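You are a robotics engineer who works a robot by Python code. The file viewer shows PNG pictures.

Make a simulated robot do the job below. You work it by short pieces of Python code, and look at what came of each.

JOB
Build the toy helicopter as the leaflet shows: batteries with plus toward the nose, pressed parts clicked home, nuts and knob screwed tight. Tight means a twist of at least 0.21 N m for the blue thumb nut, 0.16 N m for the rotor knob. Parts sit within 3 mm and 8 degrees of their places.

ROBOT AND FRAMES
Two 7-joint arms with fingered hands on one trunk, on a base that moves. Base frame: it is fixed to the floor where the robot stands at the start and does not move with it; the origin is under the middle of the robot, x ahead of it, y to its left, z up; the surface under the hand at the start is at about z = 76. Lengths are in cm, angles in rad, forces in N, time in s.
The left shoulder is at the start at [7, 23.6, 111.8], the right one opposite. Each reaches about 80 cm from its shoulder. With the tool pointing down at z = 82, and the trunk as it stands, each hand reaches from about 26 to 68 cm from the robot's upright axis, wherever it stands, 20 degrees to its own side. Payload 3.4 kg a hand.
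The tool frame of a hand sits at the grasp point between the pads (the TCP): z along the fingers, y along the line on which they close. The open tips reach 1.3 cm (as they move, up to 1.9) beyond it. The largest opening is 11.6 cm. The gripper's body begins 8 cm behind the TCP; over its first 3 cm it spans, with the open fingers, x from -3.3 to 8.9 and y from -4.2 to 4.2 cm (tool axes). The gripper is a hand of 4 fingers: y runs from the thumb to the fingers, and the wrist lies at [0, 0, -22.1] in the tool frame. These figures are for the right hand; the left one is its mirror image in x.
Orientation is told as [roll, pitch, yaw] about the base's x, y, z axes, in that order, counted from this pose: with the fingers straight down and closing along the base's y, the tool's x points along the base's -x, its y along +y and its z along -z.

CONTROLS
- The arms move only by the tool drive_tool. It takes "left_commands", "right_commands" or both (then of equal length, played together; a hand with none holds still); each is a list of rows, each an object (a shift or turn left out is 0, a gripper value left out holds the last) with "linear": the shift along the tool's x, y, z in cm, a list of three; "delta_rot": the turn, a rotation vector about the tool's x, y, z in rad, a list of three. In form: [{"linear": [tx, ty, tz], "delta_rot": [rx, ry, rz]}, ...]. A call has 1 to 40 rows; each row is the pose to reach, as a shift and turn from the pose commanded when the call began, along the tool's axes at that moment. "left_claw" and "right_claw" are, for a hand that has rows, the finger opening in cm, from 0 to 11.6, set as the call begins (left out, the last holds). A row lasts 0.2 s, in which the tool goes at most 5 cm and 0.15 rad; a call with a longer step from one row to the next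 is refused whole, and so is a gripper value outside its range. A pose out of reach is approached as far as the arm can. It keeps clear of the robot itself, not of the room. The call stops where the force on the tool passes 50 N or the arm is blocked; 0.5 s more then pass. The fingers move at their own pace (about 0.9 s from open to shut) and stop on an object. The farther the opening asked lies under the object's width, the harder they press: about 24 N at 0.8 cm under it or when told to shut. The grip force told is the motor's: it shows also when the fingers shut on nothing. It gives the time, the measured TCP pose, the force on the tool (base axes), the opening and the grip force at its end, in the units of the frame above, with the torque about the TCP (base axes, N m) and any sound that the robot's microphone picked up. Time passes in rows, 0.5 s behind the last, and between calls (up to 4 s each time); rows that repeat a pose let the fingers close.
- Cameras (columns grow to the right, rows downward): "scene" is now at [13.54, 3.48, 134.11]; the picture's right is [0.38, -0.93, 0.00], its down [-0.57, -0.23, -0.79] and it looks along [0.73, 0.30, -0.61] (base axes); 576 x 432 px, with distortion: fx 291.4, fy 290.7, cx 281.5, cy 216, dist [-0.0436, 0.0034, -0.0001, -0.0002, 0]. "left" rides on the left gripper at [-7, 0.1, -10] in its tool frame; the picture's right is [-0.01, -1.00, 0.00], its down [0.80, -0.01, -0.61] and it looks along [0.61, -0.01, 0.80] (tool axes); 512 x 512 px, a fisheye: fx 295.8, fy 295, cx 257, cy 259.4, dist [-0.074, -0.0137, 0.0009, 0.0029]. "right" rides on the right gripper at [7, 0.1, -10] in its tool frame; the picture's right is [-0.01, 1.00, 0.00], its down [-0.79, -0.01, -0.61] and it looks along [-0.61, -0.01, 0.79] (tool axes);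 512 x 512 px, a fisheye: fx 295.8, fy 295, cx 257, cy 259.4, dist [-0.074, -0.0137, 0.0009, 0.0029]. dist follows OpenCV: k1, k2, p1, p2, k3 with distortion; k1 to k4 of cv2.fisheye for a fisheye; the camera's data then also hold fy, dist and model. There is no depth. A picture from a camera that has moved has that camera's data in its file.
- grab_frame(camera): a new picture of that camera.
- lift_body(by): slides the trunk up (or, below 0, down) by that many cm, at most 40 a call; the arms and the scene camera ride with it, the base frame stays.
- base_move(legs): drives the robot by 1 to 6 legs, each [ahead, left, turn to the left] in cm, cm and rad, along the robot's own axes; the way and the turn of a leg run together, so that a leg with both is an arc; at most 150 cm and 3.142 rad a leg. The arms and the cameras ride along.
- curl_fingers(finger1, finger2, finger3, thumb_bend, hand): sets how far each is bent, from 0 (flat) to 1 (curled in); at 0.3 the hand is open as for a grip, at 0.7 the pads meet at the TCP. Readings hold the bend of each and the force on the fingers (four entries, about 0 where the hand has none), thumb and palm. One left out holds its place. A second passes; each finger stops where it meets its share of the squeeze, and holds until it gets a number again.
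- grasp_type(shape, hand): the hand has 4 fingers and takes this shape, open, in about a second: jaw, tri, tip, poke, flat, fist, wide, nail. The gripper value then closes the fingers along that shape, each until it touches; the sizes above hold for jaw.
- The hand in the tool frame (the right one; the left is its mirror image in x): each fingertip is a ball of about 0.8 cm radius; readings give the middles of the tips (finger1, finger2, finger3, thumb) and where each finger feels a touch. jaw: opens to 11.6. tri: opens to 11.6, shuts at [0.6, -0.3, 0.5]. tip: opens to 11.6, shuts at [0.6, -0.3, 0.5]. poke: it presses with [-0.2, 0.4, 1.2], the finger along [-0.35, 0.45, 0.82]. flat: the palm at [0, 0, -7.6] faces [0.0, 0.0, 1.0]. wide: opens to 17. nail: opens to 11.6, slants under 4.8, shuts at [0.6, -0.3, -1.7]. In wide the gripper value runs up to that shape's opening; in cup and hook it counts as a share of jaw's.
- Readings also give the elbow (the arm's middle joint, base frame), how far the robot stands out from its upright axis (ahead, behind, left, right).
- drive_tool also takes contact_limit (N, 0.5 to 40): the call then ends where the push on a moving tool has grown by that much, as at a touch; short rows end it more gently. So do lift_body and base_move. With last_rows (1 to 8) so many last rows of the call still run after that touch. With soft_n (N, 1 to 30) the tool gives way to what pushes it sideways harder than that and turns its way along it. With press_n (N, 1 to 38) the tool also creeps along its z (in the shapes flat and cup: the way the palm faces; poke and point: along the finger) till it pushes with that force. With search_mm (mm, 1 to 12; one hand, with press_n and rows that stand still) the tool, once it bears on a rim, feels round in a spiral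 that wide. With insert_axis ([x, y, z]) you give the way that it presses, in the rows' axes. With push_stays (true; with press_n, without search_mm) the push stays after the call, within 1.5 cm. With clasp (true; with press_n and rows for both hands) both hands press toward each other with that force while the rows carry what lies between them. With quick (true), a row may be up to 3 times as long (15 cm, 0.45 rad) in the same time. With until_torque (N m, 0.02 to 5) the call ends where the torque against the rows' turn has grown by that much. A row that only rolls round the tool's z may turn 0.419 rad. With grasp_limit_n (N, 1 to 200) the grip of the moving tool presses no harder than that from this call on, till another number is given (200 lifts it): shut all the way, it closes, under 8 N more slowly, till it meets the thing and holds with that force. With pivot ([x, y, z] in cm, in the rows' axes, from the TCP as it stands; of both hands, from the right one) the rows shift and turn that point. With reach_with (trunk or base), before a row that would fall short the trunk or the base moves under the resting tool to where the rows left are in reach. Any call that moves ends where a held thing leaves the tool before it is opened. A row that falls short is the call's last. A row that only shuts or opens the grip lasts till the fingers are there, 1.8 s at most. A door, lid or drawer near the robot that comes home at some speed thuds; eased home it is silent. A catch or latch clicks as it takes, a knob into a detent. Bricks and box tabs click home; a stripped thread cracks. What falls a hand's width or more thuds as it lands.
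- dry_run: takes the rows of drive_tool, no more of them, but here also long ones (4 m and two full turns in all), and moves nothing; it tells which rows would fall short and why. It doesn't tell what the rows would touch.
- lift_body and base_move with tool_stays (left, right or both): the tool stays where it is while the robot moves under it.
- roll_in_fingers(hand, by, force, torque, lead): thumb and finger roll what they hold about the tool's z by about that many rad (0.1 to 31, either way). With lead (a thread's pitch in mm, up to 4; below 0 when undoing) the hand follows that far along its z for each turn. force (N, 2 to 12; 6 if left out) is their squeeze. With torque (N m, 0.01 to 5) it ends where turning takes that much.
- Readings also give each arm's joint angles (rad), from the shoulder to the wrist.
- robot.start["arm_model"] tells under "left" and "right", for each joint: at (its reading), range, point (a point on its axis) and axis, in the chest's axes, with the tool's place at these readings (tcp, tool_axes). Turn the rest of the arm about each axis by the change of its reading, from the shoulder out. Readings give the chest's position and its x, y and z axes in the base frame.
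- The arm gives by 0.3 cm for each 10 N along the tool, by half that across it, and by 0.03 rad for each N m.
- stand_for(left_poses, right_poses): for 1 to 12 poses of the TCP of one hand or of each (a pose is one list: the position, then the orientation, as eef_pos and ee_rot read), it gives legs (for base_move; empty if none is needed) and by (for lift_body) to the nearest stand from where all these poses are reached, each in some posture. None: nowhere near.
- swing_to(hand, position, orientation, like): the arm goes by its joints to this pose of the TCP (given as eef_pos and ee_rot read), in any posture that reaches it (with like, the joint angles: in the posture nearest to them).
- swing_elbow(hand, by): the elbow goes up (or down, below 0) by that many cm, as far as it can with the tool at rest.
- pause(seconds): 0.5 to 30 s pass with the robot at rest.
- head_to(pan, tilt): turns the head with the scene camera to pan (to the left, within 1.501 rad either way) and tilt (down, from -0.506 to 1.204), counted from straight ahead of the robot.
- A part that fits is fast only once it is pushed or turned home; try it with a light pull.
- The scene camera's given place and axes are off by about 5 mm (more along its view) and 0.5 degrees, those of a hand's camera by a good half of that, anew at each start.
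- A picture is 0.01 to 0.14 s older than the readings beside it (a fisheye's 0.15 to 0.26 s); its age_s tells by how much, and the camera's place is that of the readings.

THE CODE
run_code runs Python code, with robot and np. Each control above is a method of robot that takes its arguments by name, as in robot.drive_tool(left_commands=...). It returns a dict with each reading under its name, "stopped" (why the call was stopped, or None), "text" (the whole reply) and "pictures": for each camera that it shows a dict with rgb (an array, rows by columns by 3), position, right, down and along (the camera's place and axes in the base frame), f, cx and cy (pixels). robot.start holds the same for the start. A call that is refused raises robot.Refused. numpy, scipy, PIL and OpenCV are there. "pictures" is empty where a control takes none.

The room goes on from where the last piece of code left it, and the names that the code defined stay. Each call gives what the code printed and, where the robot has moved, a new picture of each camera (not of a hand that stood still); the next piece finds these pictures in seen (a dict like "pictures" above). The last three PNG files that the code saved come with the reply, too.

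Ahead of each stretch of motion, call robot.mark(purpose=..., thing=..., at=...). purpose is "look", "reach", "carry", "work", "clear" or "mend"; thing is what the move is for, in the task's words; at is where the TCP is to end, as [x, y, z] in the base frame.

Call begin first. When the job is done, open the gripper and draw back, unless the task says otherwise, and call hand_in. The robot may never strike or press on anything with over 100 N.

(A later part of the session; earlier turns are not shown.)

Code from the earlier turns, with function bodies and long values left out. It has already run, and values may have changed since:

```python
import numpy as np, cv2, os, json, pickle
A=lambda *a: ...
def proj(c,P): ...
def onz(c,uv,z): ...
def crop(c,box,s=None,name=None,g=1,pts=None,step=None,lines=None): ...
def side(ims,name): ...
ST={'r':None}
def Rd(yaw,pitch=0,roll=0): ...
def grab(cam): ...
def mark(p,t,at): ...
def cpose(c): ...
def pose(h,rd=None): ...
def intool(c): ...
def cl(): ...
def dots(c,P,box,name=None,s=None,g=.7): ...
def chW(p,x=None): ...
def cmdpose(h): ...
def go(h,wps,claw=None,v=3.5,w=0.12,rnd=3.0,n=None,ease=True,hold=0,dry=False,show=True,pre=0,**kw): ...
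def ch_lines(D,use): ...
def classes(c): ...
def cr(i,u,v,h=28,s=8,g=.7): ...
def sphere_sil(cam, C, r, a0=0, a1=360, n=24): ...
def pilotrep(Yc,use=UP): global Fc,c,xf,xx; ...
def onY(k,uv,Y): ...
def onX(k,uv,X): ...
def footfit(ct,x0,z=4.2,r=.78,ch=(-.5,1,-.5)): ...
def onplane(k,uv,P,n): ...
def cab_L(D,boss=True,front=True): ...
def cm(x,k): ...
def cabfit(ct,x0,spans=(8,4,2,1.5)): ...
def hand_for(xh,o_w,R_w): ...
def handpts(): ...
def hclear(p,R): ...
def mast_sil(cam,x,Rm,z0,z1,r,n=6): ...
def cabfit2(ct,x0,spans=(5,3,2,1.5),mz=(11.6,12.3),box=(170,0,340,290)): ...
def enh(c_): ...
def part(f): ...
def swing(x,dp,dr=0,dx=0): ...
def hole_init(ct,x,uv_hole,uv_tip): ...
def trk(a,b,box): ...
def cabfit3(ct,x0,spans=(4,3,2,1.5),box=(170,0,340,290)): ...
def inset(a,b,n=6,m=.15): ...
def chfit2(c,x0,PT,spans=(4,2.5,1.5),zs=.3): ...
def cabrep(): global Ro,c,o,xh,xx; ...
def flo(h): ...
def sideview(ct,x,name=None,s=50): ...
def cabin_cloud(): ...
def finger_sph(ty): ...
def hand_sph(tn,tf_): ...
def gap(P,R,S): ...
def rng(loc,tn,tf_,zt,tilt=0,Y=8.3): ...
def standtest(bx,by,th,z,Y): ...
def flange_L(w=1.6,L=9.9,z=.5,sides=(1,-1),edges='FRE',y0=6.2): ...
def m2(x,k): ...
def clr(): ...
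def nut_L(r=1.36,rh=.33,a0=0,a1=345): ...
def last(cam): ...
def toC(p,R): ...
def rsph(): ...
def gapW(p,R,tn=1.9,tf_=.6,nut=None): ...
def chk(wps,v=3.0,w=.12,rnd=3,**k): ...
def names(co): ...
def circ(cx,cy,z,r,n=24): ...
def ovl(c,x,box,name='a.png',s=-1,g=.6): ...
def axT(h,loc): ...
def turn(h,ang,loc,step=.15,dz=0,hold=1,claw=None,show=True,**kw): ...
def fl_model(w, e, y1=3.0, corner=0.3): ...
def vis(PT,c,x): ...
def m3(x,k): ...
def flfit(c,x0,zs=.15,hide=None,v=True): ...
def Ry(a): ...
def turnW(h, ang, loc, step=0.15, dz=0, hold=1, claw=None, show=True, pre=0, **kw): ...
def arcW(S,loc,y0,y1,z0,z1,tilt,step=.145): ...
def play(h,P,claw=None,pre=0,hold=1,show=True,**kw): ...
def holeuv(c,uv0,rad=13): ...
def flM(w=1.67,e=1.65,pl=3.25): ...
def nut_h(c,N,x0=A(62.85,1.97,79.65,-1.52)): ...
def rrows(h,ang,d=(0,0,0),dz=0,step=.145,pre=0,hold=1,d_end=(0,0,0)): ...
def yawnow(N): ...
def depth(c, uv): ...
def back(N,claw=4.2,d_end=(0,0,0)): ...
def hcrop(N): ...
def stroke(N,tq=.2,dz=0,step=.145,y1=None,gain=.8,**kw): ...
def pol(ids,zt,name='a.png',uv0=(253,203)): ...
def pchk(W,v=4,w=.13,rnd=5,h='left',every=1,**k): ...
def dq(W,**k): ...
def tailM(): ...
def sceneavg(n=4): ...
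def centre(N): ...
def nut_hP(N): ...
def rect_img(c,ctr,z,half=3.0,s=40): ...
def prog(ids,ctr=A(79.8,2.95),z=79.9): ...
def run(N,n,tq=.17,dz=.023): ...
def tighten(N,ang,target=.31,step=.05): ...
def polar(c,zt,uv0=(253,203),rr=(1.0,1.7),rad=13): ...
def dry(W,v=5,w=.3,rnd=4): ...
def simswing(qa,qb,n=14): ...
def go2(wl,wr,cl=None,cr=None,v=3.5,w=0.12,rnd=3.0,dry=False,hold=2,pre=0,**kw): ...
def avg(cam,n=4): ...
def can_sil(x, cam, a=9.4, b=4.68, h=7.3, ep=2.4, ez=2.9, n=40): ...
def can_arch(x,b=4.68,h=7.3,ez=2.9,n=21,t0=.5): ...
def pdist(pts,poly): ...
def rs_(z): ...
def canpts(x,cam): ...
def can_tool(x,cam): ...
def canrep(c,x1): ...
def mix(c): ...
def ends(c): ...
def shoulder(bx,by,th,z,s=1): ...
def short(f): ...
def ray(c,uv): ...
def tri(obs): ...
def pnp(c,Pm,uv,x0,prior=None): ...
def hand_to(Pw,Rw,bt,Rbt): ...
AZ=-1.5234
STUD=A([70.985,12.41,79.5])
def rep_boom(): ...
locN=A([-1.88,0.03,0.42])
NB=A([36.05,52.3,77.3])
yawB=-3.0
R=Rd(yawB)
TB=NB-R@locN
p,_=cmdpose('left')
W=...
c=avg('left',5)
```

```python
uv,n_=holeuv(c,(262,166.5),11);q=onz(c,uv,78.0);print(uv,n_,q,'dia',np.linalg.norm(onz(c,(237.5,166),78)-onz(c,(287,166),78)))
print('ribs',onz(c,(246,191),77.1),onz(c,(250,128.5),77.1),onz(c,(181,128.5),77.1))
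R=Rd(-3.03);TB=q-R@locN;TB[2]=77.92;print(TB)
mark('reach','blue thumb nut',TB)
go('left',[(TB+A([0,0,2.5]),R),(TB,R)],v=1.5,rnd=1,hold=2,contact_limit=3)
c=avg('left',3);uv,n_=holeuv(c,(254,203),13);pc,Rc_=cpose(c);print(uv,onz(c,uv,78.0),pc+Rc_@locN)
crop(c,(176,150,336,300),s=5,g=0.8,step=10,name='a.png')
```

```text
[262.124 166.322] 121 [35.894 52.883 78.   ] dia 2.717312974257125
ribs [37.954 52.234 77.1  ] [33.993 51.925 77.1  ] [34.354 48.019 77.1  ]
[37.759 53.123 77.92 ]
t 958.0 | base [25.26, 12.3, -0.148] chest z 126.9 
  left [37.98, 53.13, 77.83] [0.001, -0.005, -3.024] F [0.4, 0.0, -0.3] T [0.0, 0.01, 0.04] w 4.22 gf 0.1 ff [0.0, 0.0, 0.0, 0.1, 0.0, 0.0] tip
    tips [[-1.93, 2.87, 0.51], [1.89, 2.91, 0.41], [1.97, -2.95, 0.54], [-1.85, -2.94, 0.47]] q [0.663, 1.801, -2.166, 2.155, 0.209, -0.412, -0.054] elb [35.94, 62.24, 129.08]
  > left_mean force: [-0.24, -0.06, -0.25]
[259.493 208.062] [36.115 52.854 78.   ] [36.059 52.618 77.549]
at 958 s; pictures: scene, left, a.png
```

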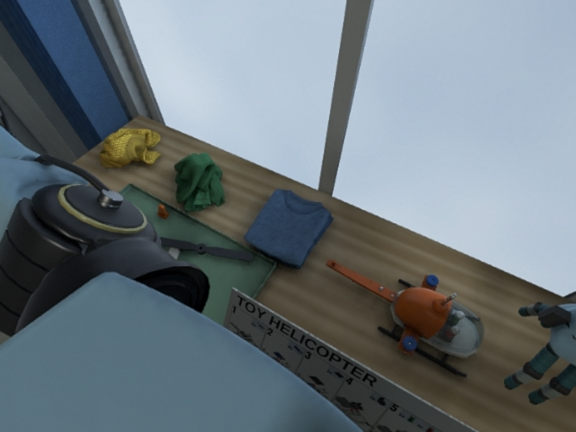

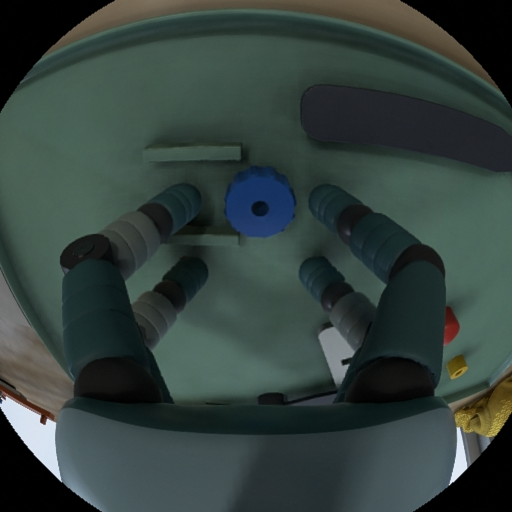

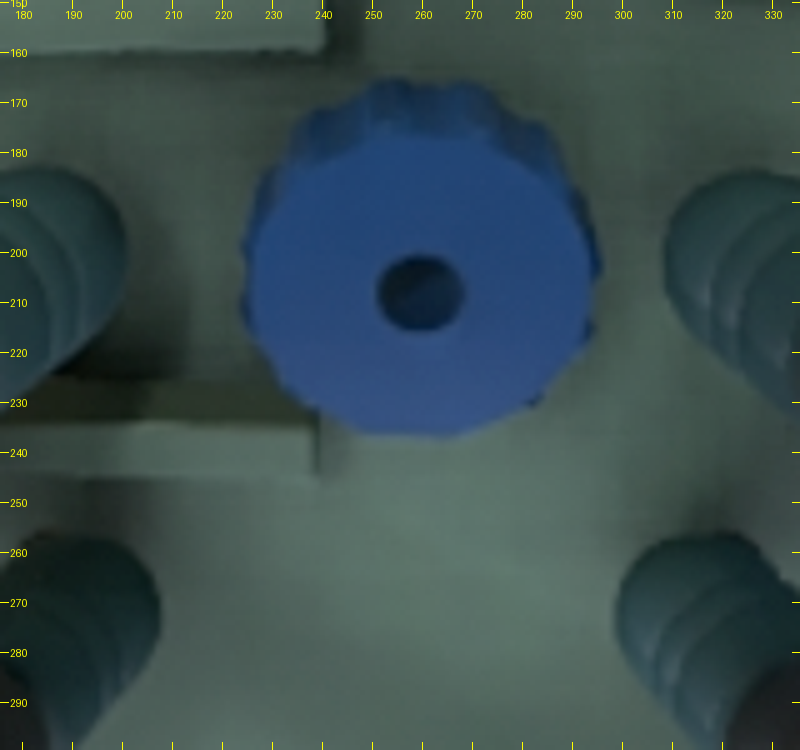

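```python
p,R=cmdpose('left')
go('left',[(p+A([0.04,0.2,-0.04]),R)],n=1,ease=False,hold=8,claw=0,grasp_limit_n=12)
c=avg('left',3);NB1=c;uv,n_=holeuv(c,(254,205),13);pc,Rc_=cpose(c);print(uv,onz(c,uv,78.0),pc+Rc_@locN)
crop(c,(176,150,336,300),s=5,g=0.8,step=10,name='a.png')
```

```text
t 960.5 | base [25.26, 12.3, -0.148] chest z 126.9 
  left [38.04, 53.28, 77.68] [0.001, -0.005, -3.024] F [0.5, 0.7, -0.3] T [0.04, 0.02, 0.0] w 1.61 gf 11.2 ff [9.7, 0.0, 0.0, 0.0, 9.7, 0.0] tip
    tips [[-1.97, 1.95, 0.39], [1.86, 0.59, 0.37], [1.89, -0.41, 0.43], [-1.88, -1.61, 0.42]] q [0.661, 1.798, -2.164, 2.145, 0.213, -0.405, -0.056] elb [36.25, 62.51, 128.97]
  > left_mean force: [0.08, 0.15, 0.89]
  > left_touch: [[-2.02, 1.51, 0.46], -, -, [-1.7, -1.19, 0.39]]
[249.712 207.475] [36.107 52.771 78.   ] [36.182 52.921 77.26 ]
at 960 s; pictures: scene, left, a.png
```

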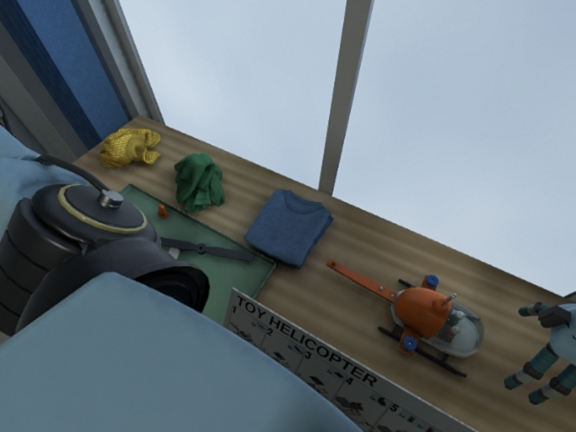

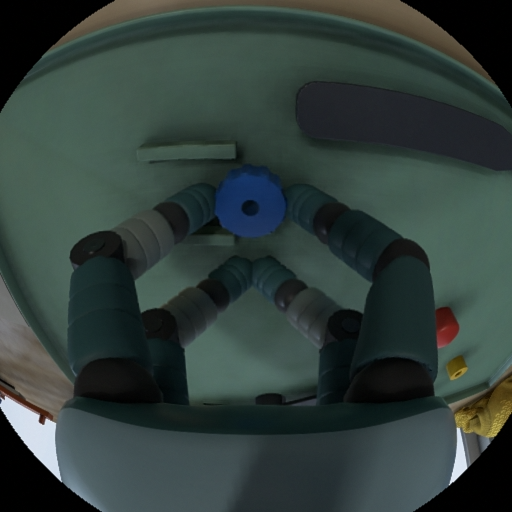

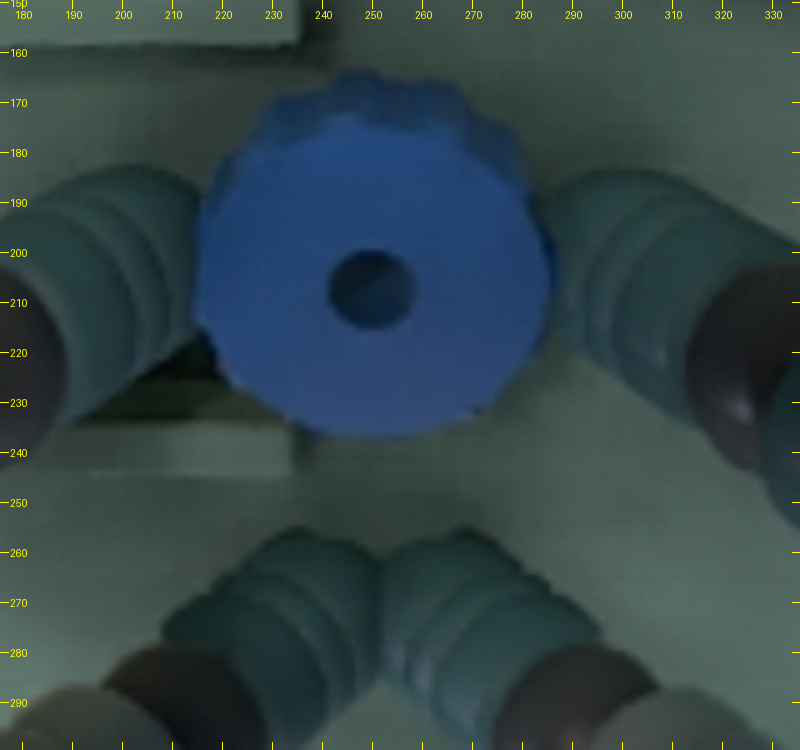

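```python
p,R=cmdpose('left')
ct=intool(NB1);nt=onz(ct,(249.7,207.5),-0.32);print(nt)
Y0=AZ+0.9;Rs=Rd(Y0)
HN=A([STUD[0],STUD[1],83.9])-Rs@A([nt[0],nt[1],0])
W=[(p+A([0,0,4]),R),(A([47,54,88]),Rd(-2.6)),(A([61,45,92]),Rd(-1.9)),(A([69,25,91]),Rd(-1.1)),(HN+A([0,1,3]),Rd(Y0-0.05)),(HN,Rs)]
pchk(W,v=3.5,w=0.13,rnd=3,every=3)
mark('carry','blue thumb nut',HN-A([0,0,1.8]))
go('left',W,v=3.5,w=0.13,rnd=3,hold=2)
c=avg('left',6);NH=c
crop(c,(176,110,336,270),s=6,g=0.8,step=10,name='a.png')
```

```text
[-1.974  0.17  -0.32 ]
leaflet hand/arm, cabin: [(14.9, 22.3, 50.1), (15.0, 22.1, 47.7), (10.0, 21.0, 41.7), (9.8, 21.8, 35.9), (12.6, 21.0, 26.9), (15.2, 20.4, 17.8), (16.5, 17.6, 7.5), (17.1, 14.6, 1.8)]
q end [ 0.87  0.44 -1.34  1.55  0.95 -1.47  2.17]
dry 22 every row is in reach
t 966.2 | base [25.26, 12.3, -0.148] chest z 126.84 
  left [69.4, 13.44, 84.01] [0.004, 0.001, -0.634] F [0.9, -0.1, 0.4] T [0.03, -0.04, -0.01] w 1.57 gf 11.9 ff [9.7, 0.1, 0.0, 0.0, 9.6, 0.0] tip
    tips [[-1.89, 1.99, 0.4], [1.86, 0.59, 0.37], [1.89, -0.41, 0.43], [-1.89, -1.91, 0.35]] q [0.778, 0.415, -1.216, 1.571, 0.857, -1.545, 2.119] elb [55.59, 40.56, 108.69]
  > left_mean force: [0.24, -0.13, -0.1]
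  > left_touch: [[-1.89, 1.39, 0.45], -, -, [-1.86, -1.22, 0.49]]
at 966 s; pictures: scene, left, a.png
```

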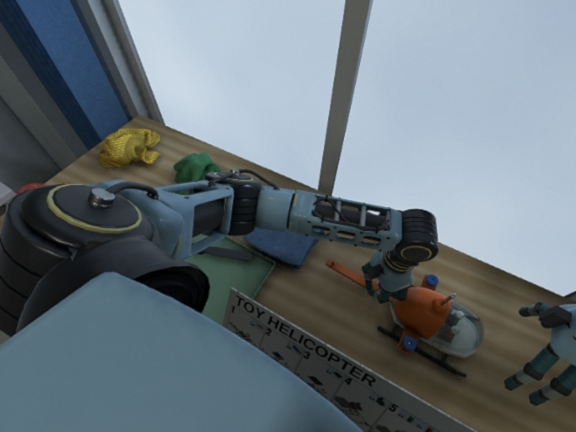

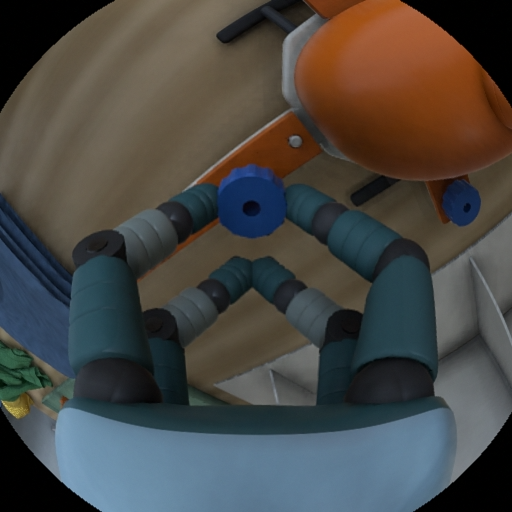

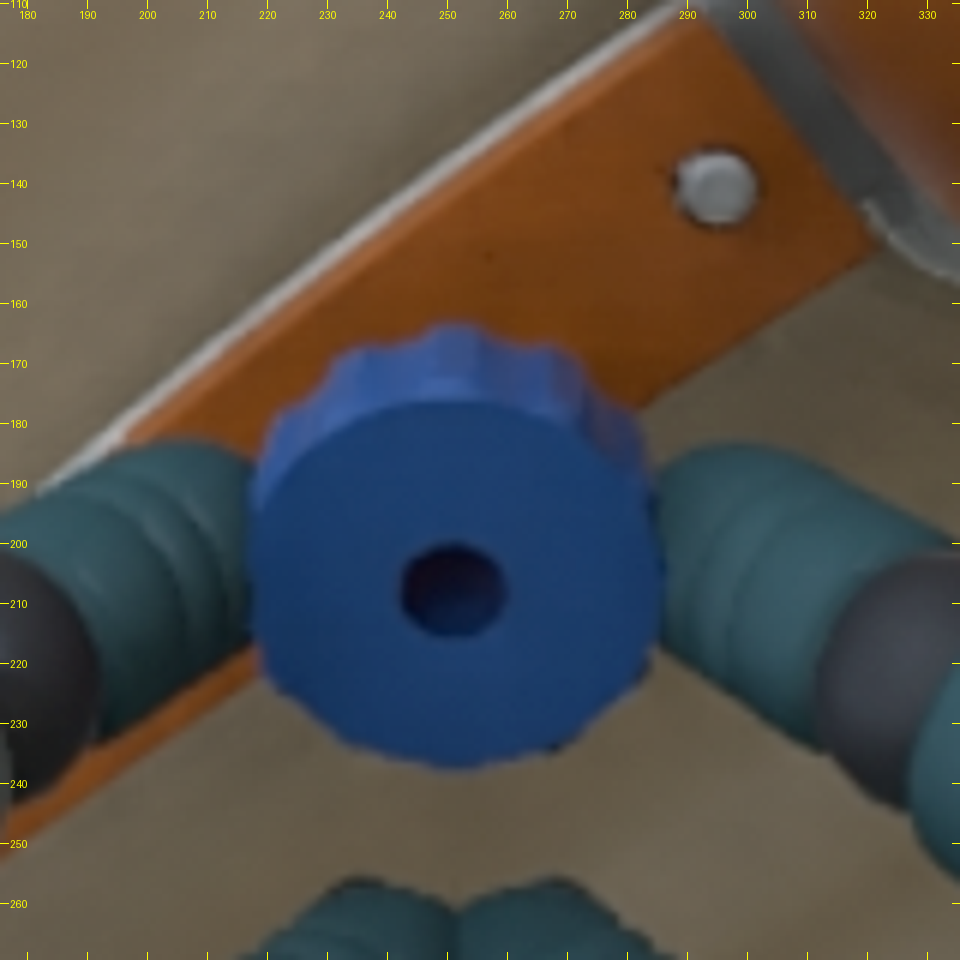

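```python
for zb in (80.33,80.43,80.55):
    pin=onz(c,(294.6,140.5),zb);cl_=onz(c,(292.7,113.6),zb);cr_=onz(c,(322.6,150.4),zb);l2=onz(c,(205,178.8),zb);r2=onz(c,(283,177),zb);r3=onz(c,(180,250.3),zb)
    d1=cl_-l2;d2=cr_-r3
    az=np.arctan2(d2[1],d2[0]);s=pin-2.9*A([np.cos(az),np.sin(az),0])
    print(zb,'pin',pin.round(2),'w',np.linalg.norm(cl_-cr_).round(2),'az',np.arctan2(d1[1],d1[0]).round(3),az.round(3),'stud',s.round(2))
pc,Rc_=cpose(c);ct=intool(c)
uvh,_=holeuv(c,(251,208),13);print(uvh)
for zt in (-0.45,-0.32,-0.2):
    t=onz(ct,uvh,zt);L=onz(ct,(216.3,207),zt);Rr=onz(ct,(286.3,207),zt);f=onz(ct,(251,176.3),zt);b=onz(ct,(251,237.3),zt);fb=onz(ct,(251,163.2),zt+1.55)
    print(zt,t.round(2),'dia',np.linalg.norm(L-Rr).round(2),np.linalg.norm(f-b).round(2),'front',f.round(2),'bottom front',fb.round(2),'W',(pc+Rc_@t).round(2))
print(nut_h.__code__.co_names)
```

```text
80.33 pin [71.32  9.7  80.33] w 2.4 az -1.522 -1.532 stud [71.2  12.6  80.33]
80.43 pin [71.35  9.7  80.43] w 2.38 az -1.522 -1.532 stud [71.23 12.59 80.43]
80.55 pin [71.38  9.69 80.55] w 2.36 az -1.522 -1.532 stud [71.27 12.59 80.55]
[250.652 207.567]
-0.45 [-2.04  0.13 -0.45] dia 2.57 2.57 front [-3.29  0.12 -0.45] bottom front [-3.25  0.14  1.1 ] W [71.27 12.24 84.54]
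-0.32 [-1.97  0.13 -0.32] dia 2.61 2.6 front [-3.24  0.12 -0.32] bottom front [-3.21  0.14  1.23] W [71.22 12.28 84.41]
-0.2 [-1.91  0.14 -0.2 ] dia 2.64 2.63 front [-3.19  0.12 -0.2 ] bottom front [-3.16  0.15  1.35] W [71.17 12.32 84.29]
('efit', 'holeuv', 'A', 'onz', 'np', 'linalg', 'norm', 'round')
at 966 s; pictures: none, as the robot has not moved
```

```python
ntl=A([-1.94,0.135,-0.25])
p,R=cmdpose('left')
go('left',[(p+A([0.02,0.29,-0.75]),R)],n=3,ease=False,hold=2)
c=avg('left',5);pc,Rc_=cpose(c);print('nut',pc+Rc_@ntl)
g=proj(c,A([71.33,9.70,80.38]));print(g)
crop(c,(240,105,336,201),s=9,g=0.8,step=10,name='a.png')
```

```text
t 967.2 | base [25.26, 12.3, -0.148] chest z 126.84 
  left [69.14, 13.68, 83.2] [0.004, -0.001, -0.634] F [1.3, -0.1, -0.4] T [0.02, -0.03, 0.03] w 1.56 gf 12.2 ff [9.9, 0.0, 0.0, 0.0, 9.8, 0.0] tip
    tips [[-1.91, 1.91, 0.28], [1.86, 0.59, 0.37], [1.89, -0.41, 0.43], [-1.89, -1.91, 0.35]] q [0.764, 0.422, -1.222, 1.564, 0.846, -1.525, 2.114] elb [55.12, 40.82, 108.64]
  > left_mean force: [0.05, 0.08, -0.14]
  > left_touch: [[-2.0, 1.48, 0.29], -, -, [-1.73, -1.28, 0.42]]
nut [70.942 12.569 83.396]
[299.108 138.479]
at 967 s; pictures: scene, left, a.png
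```

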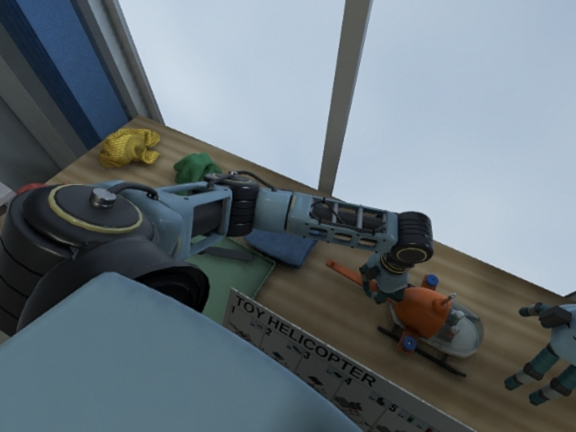

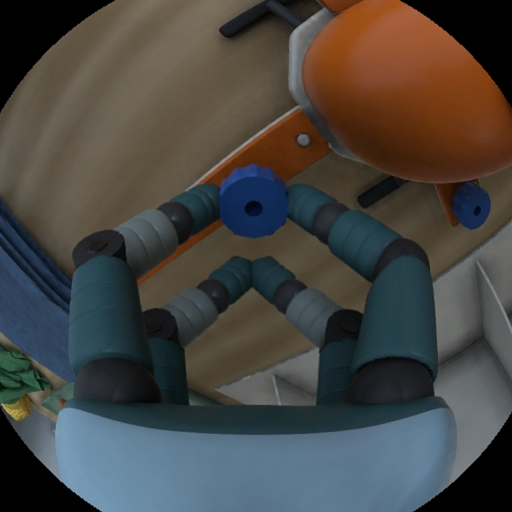

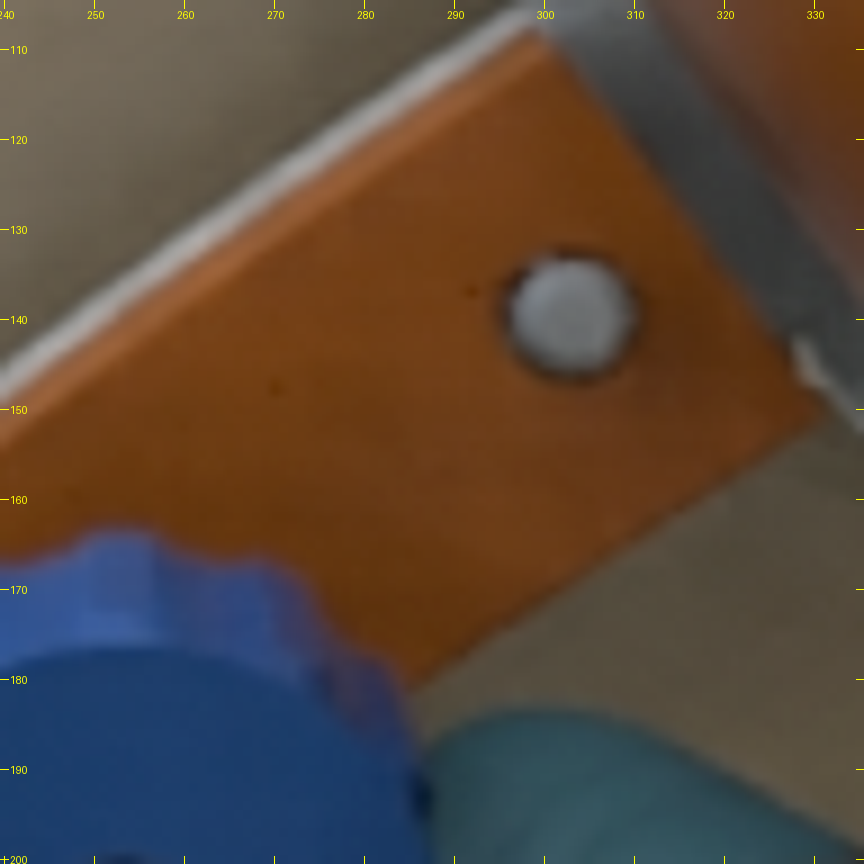

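```python
def nutoff(c,pinuv,zb=80.40,zt=-0.25,az=-1.527,uv0=(252,208)):
    pc,Rc_=cpose(c);uvh,_=holeuv(c,uv0,13);uvh,_=holeuv(c,uvh,13)
    t=onz(intool(c),uvh,zt);w=pc+Rc_@(t+A([0,0,1.5]))
    pin=onz(c,pinuv,zb);s=pin-2.9*A([np.cos(az),np.sin(az),0])
    print('hole',uvh.round(1),t.round(2),'nut bottom',w.round(2),'stud',s.round(2),'d',(s-w)[:2].round(2));return (s-w),t
d,t=nutoff(c,(302.6,139.5))
print('w',np.linalg.norm(onz(c,(300.7,109.8),80.4)-onz(c,(331,150.3),80.4)))
for i in range(3):
    grab('left');print(cpose(last('left'))[0],ST['r']['left_eef_pos'])
```

```text
hole [253.  207.8] [-1.93  0.05 -0.25] nut bottom [70.88 12.51 81.9 ] stud [71.08 12.49 80.4 ] d [ 0.2  -0.02]
w 2.3841567128410004
[69.297 13.606 83.147] [69.14, 13.68, 83.2]
[69.297 13.606 83.147] [69.14, 13.68, 83.2]
[69.297 13.606 83.147] [69.14, 13.68, 83.2]
at 967 s; pictures: none, as the robot has not moved
```

```python
p,R=cmdpose('left')
go('left',[(p+A([0.2,-0.02,0]),R)],n=1,ease=False,hold=2,show=False)
c=avg('left',5)
def pinfind(c,uv0,r=11):
    im=c['rgb'].astype(np.float32);u0,v0=int(uv0[0]),int(uv0[1])
    s=im[v0-r:v0+r+1,u0-r:u0+r+1];b=s[...,2]/(s[...,0]+1);b=cv2.GaussianBlur(b,(0,0),0.7)
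    mk=b>(np.percentile(b,92)+np.percentile(b,20))/2
    vv,uu=np.mgrid[-r:r+1,-r:r+1];return A([u0+uu[mk].mean(),v0+vv[mk].mean()]),int(mk.sum())
pu,n_=pinfind(c,(299,141));pu,n_=pinfind(c,pu);print(pu,n_)
d,t=nutoff(c,pu)
crop(c,(240,105,336,221),s=7,g=0.8,step=10,name='a.png')
```

```text
[303.912 140.074] 148
hole [253.  207.8] [-1.93  0.05 -0.25] nut bottom [70.97 12.52 81.92] stud [71.1  12.46 80.4 ] d [ 0.14 -0.05]
at 968 s; pictures: scene, a.png
```

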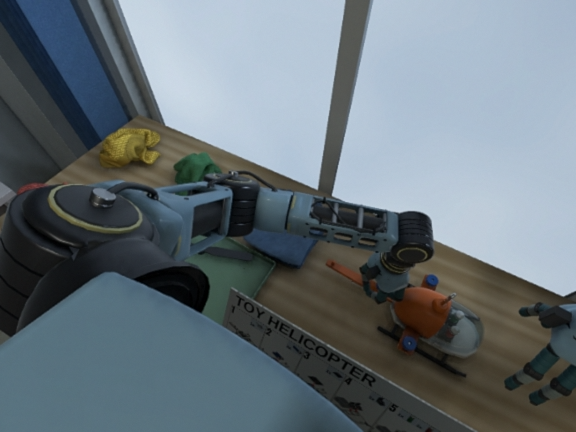

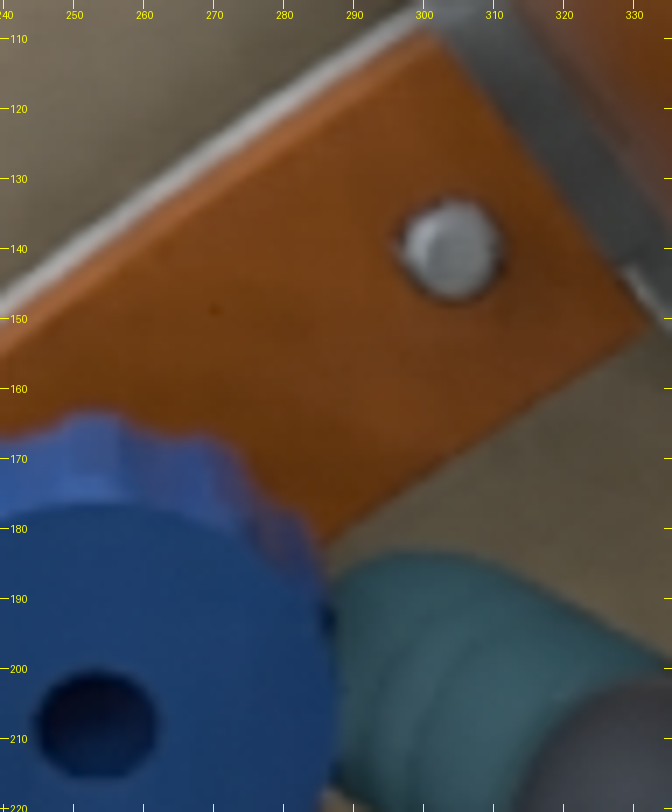

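```python
p,R=cmdpose('left')
go('left',[(p+A([0.08,-0.04,-0.1]),R),(p+A([0.08,-0.04,-1.3]),R)],v=0.2,rnd=0,ease=False,hold=2,contact_limit=1.8)
c=avg('left',5)
pu,n_=pinfind(c,(304,144));pu,n_=pinfind(c,pu);print(pu,n_)
d,t=nutoff(c,pu)
crop(c,(205,115,336,246),s=7,g=0.8,step=10,name='a.png')
```

```text
t 970.0 | base [25.26, 12.3, -0.148] chest z 126.84 | STOP: stopped in row 8 (left hand): the force on the tool changed by as much as was asked; the commanded pose now li
  left [69.41, 13.58, 82.21] [0.002, -0.001, -0.634] F [-0.4, 1.0, -0.2] T [-0.03, 0.05, 0.02] w 1.56 gf 12.1 ff [10.0, 0.0, 0.0, 0.1, 10.3, 0.1] tip
    tips [[-1.91, 1.91, 0.28], [1.86, 0.59, 0.37], [1.89, -0.41, 0.43], [-1.89, -1.91, 0.35]] q [0.754, 0.408, -1.225, 1.525, 0.836, -1.501, 2.096] elb [54.92, 40.39, 108.57]
  > left_touch: [[-1.91, 1.35, 0.34], -, -, [-1.84, -1.22, 0.33]]
[308.206 149.685] 165
hole [252.8 208.1] [-1.91  0.05 -0.25] nut bottom [71.22 12.52 80.9 ] stud [71.21 12.51 80.4 ] d [-0.02 -0.  ]
at 970 s; pictures: scene, left, a.png
```

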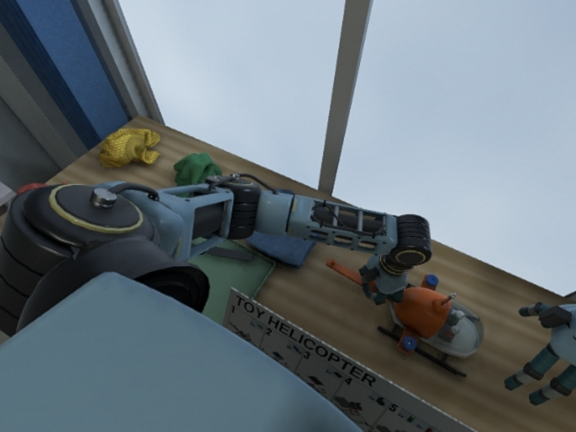

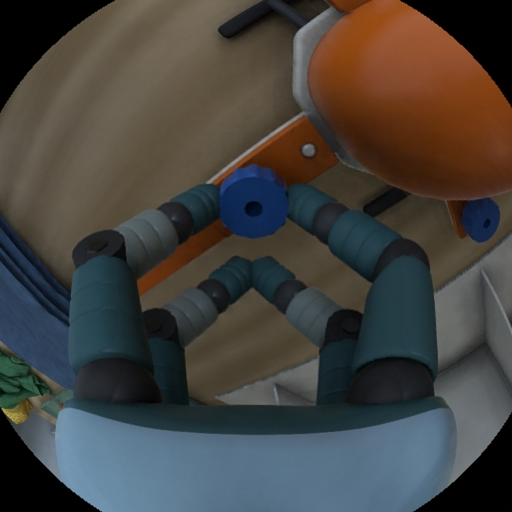

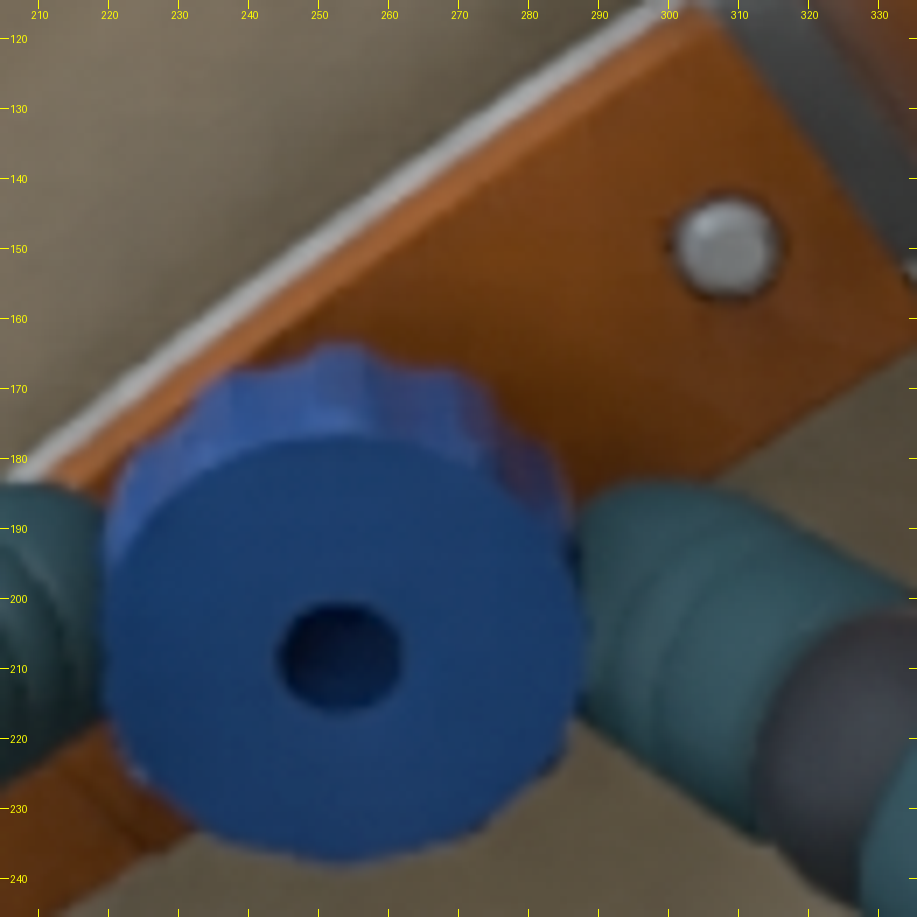

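```python
NT=dict(ztop=82.42,zmin=81.95,zg=81.7,y0=AZ+0.92,y1=AZ-0.92,loc=A([-1.91,0.05,0.42]),uv=A([253.,207.]),n=0,d=np.zeros(3),de=np.zeros(3))
p,R=pose('left')
mark('work','blue thumb nut',A([STUD[0],STUD[1],82.0])-Rd(NT['y1'])@A([-1.9,0,0]))
r=stroke(NT,tq=0.2,press_n=2.5)
print(r['left_eef_pos'],r['left_ee_rot'],r['left_joint angles'])
c=avg('left',3);crop(c,(166,105,336,256),s=6,g=0.8,step=10,name='a.png')
```

```text
stroke 1 yaw -2.438 Tz 0.048 F [-1.9  0.2  2.1] ff [10.1, 0.0, 0.0, 0.0, 11.4] touch [[-1.93, 1.27, 0.31], None, None, [-1.79, -1.38, 0.42]] | right -0.02 |  []
[72.3, 13.84, 82.04] [-0.003, -0.002, -2.438] [0.953, 0.401, -1.429, 1.391, 1.028, -1.367, 0.284]
at 974 s; pictures: scene, left, a.png
```

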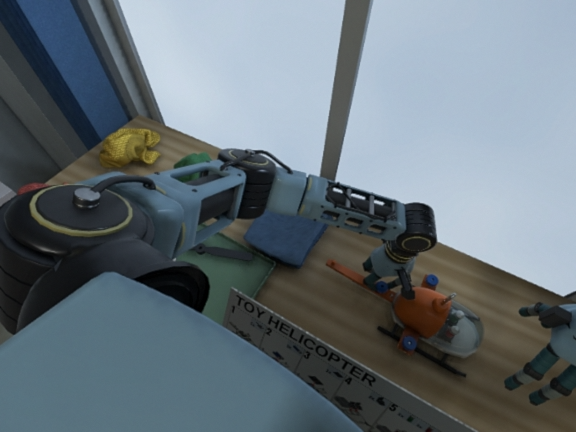

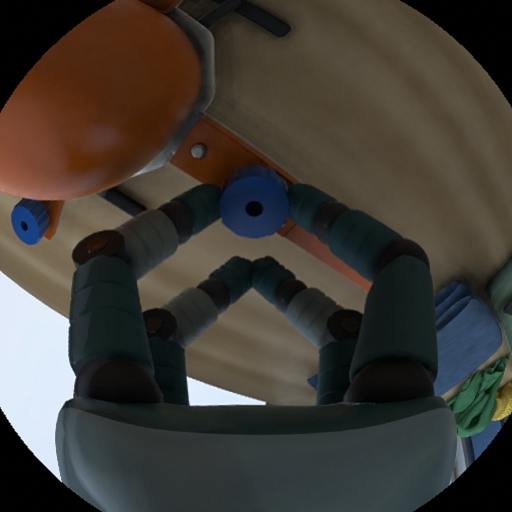

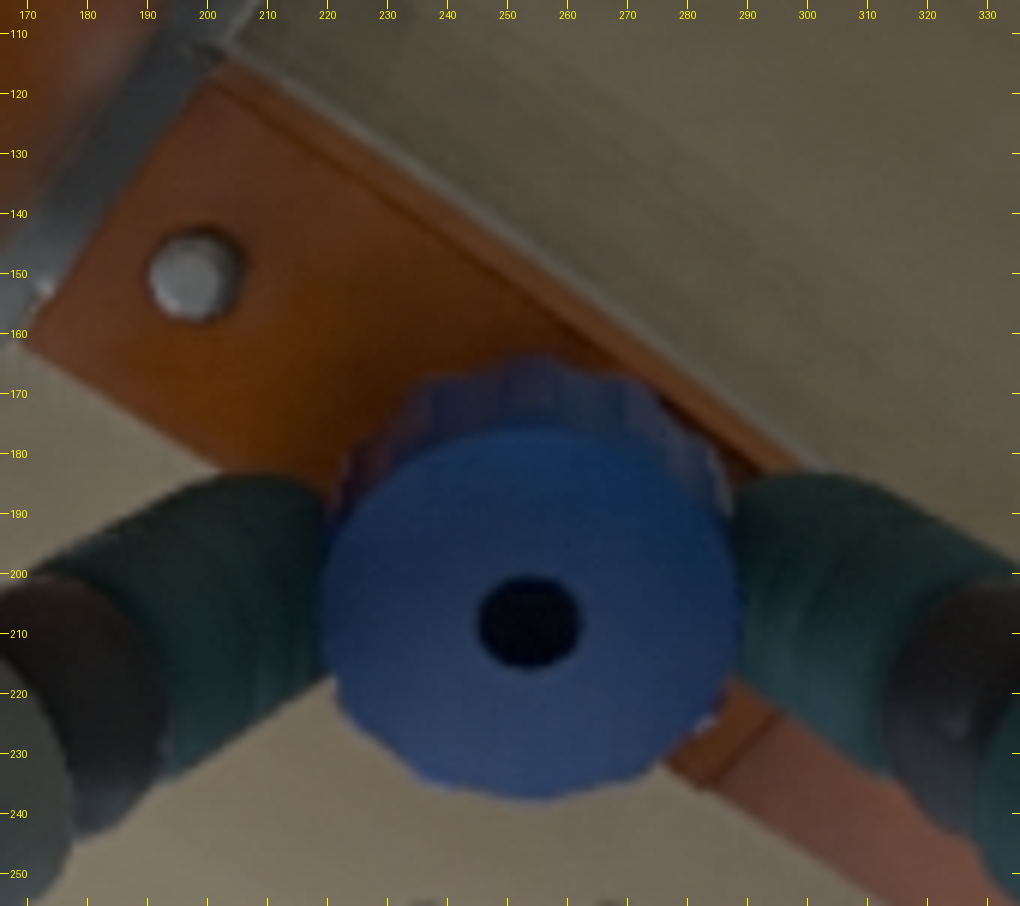

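```python
PINW=A([71.2,9.58,80.42])
def nh(c,uv0=(253,206),az=-1.527):
    g=proj(c,PINW);pu,n_=pinfind(c,g,13);pu,n_=pinfind(c,pu);pu,n_=pinfind(c,pu)
    pin=onz(c,pu,80.42);s=pin-2.9*A([np.cos(az),np.sin(az),0])
    uvh,_=holeuv(c,uv0,13);uvh,_=holeuv(c,uvh,13)
    d=ray(c,uvh);o=c['position'];t=((s-o)[:2]@d[:2])/(d[:2]@d[:2]);P=o+t*d
    print('   pin',pin[:2].round(2),n_,'nut top above boom',round(P[2]-80.42,2),'lat',np.linalg.norm((P-s)[:2]).round(2))
    return P[2]-80.42
nh(c)
for i in range(2):
    c=back(NT);nh(c,NT['huv']);NT['uv']=NT['huv']
    r=stroke(NT,tq=0.2,press_n=2.5);NT['ztop']=82.35
    if r['stopped']:break
c=back(NT);nh(c,NT['huv'])
crop(c,(176,115,346,266),s=6,g=0.8,step=10,name='a.png')
```

```text
pin [71.05  9.55] 153 nut top above boom 1.9 lat 0.04
  open: uv [253.  209.1] 243 nut [71.1  12.48 82.38] d [ 0.09 -0.06  0.26] zg 81.44 stud edge 5.8
   pin [71.24  9.6 ] 175 nut top above boom 1.95 lat 0.01
 stroke 2 yaw -2.333 Tz 0.084 F [ 1.3 -0.6  1.8] ff [10.8, 0.0, 0.0, 0.0, 9.3] touch [[-2.06, 1.8, 0.87], None, None, [-1.86, -1.29, 0.65]] | right 0.02 | stopped in row 16 (left hand): the torque grew by the amount asked; th []
  open: uv [231.6 220.3] 113 nut [71.32 13.15 82.35] d [0.19 0.45 0.3 ] zg 81.31 stud edge -0.5
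   pin [70.98  9.68] 180 nut top above boom 3.31 lat 1.01
at 986 s; pictures: scene, left, a.png
```

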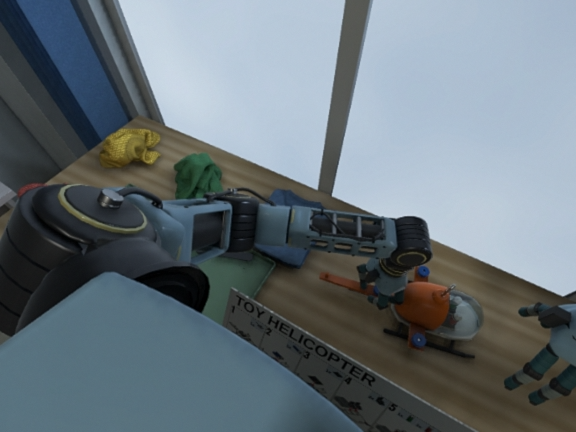

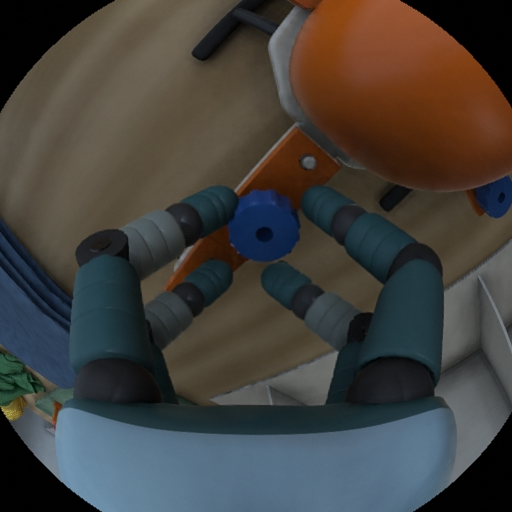

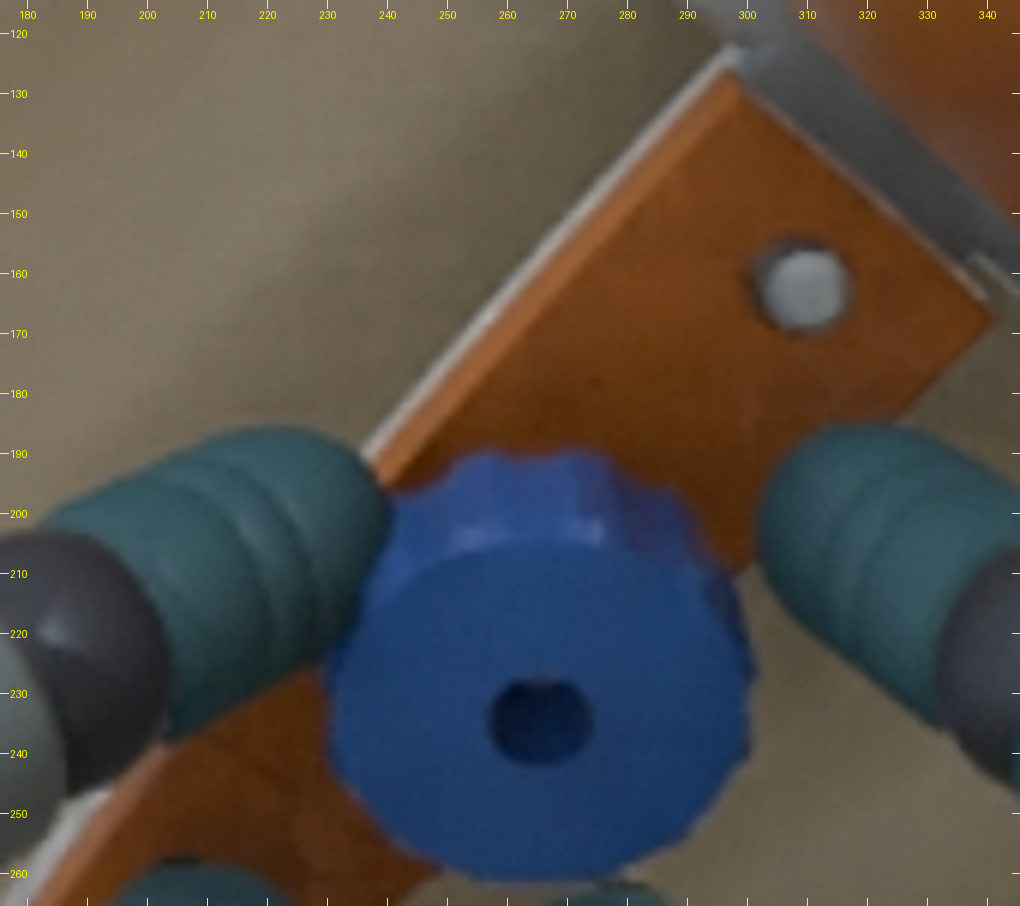

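```python
r=ST['r']
for k in r:
    if k.startswith('left') or k=='stopped': print(k,r[k])
print(pose('left'),cmdpose('left'))
```

```text
stopped None
left_eef_pos [69.43, 13.62, 81.75]
left_ee_rot [0.001, 0.005, -0.604]
left_force [-2.5, -1.6, -1.3]
left_mean force [-2.24, -0.89, 0.03]
left_wrist_torque [-0.01, 0.05, -0.1]
left_gripper_width 3.34
left_gripper_force 0.0
left_shape tip
left_bend [0.65, 0.63, 0.67, 0.57]
left_finger forces [0.2, 0.0, 0.1, 0.0, 4.4, 0.0]
left_fingertips [[-1.92, 1.68, 0.23], [1.87, 1.94, 0.17], [1.93, -1.37, 0.23], [-1.83, -2.57, 0.43]]
left_touch [[-1.37, 1.01, 0.19], None, None, [-2.28, -2.78, 1.28]]
left_joint angles [0.661, 0.363, -1.105, 1.504, 0.74, -1.548, 2.059]
left_elbow [53.61, 39.38, 106.85]
left joints allow a turn about the tool's z of [5.236, -1.396]
(array([69.529, 13.367, 81.732]), array([[-0.823,  0.568, -0.004],
       [ 0.568,  0.823,  0.004],
       [ 0.006,  0.001, -1.   ]])) (array([69.567, 13.391, 81.771]), array([[-0.823,  0.568, -0.004],
       [ 0.568,  0.823,  0.004],
       [ 0.006,  0.001, -1.   ]]))
at 986 s; pictures: none, as the robot has not moved
```

```python
p,R=cmdpose('left')
mark('mend','blue thumb nut',p+A([0,0,0.4]))
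go('left',[(p+A([-0.04,0,0.42]),R)],n=1,ease=False,hold=4,claw=4.6)
c=avg('left',5);cS=sceneavg(3)
a=crop(c,(166,95,366,295),s=4,g=0.8,step=10);b=crop(cS,(300,230,500,380),s=4,g=0.8)
side([a,b],'a.png')
```

```text
t 987.5 | base [25.26, 12.3, -0.148] chest z 126.94 
  left [69.42, 13.71, 82.03] [0.002, 0.002, -0.597] F [-1.3, -0.4, -0.4] T [-0.02, -0.01, -0.01] w 4.6 gf 0.0 ff [0.1, 0.0, 0.0, 0.0, 0.0, 0.1] tip
    tips [[-1.94, 3.03, 0.47], [1.87, 3.09, 0.48], [1.91, -3.0, 0.48], [-1.92, -3.12, 0.5]] q [0.66, 0.37, -1.101, 1.522, 0.74, -1.559, 2.07] elb [53.65, 39.95, 107.15]
  > left_mean force: [-0.21, 0.15, 0.11]
at 988 s; pictures: scene, left, a.png
```

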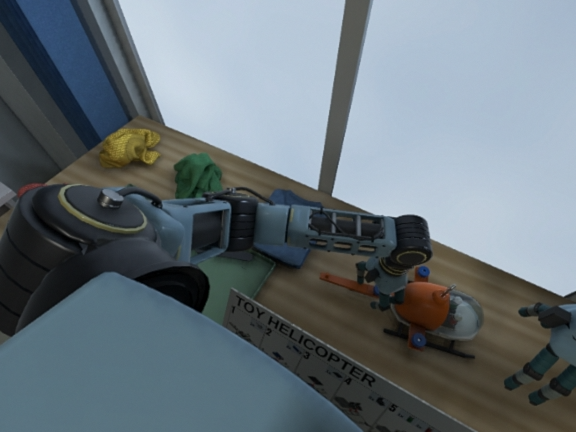

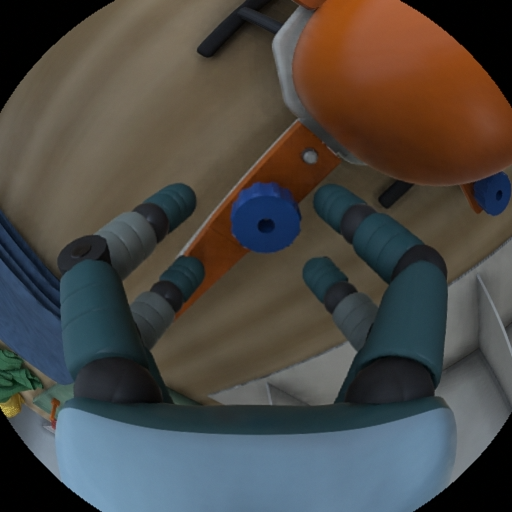

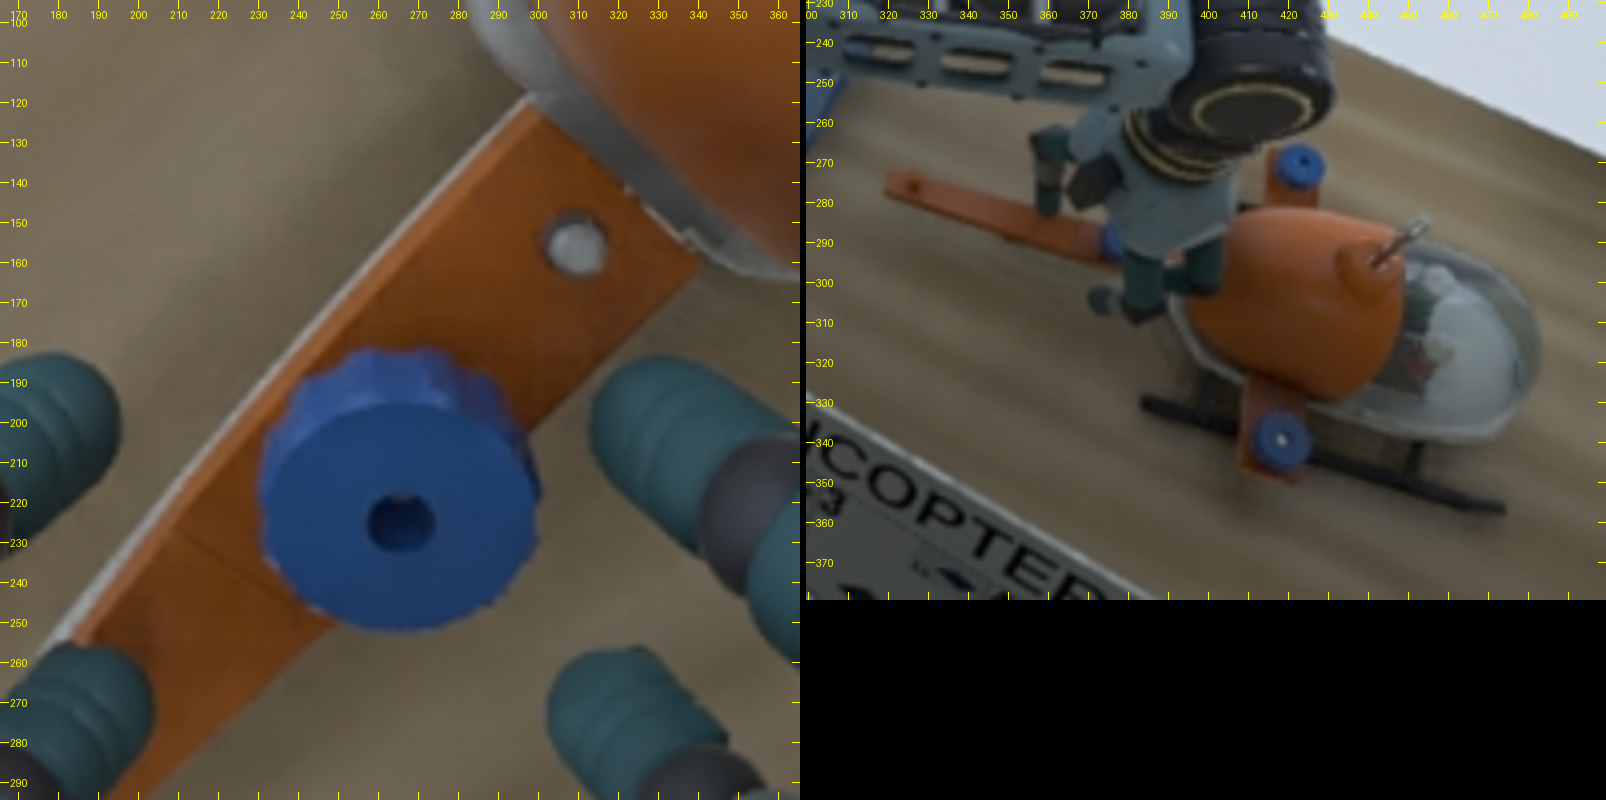

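```python
zb=80.42
pu,n_=pinfind(c,(309.5,155.5));pin=onz(c,pu,zb)
cl_=onz(c,(299.5,123.5),zb);cr_=onz(c,(340.3,160.5),zb);l2=onz(c,(209.5,225.5),zb);r2=onz(c,(249,250),zb)
for a_,b_ in((cl_,l2),(cr_,r2)): d=a_-b_;print(np.arctan2(d[1],d[0]))
print(pin,np.linalg.norm(cl_-cr_))
d=(cl_+cr_)/2-(l2+r2)/2;AZ=float(np.arctan2(d[1],d[0]));un=A([np.cos(AZ),np.sin(AZ),0])
STUD=pin-2.9*un;STUD[2]=79.43;x1=np.r_[(STUD+10*un)[:2],79.43,AZ];print(AZ,STUD,x1)
PINW=pin.copy();nh(c,(265.5,225),AZ)
cR=avg('right',4)
pts=A([chW([0,8.3,2.1]),chW([0,-8.3,2.1]),chW([1.75,0,13.85]),chW([1.75,0,8.55]),chW([13,0,0]),chW([7,4.6,0]),chW([7,-4.6,0])])
print(pts)
dots(cR,pts,(110,110,340,370),name='a.png',s=4)
```

```text
-1.2668803621917037
-1.2807078259086262
[71.169  9.807 80.42 ] 2.4106721728241487
-1.273757956123801 [70.32 12.58 79.43] [73.247  3.018 79.43  -1.274]
   pin [71.17  9.81] 186 nut top above boom 1.96 lat 0.02
[[ 79.766   2.863  81.679]
 [ 63.185   2.061  81.679]
 [ 71.56    0.714  93.429]
 [ 71.56    0.714  88.129]
 [ 72.103 -10.522  79.579]
 [ 76.408  -4.307  79.579]
 [ 67.219  -4.752  79.579]]
at 988 s; pictures: a.png
```

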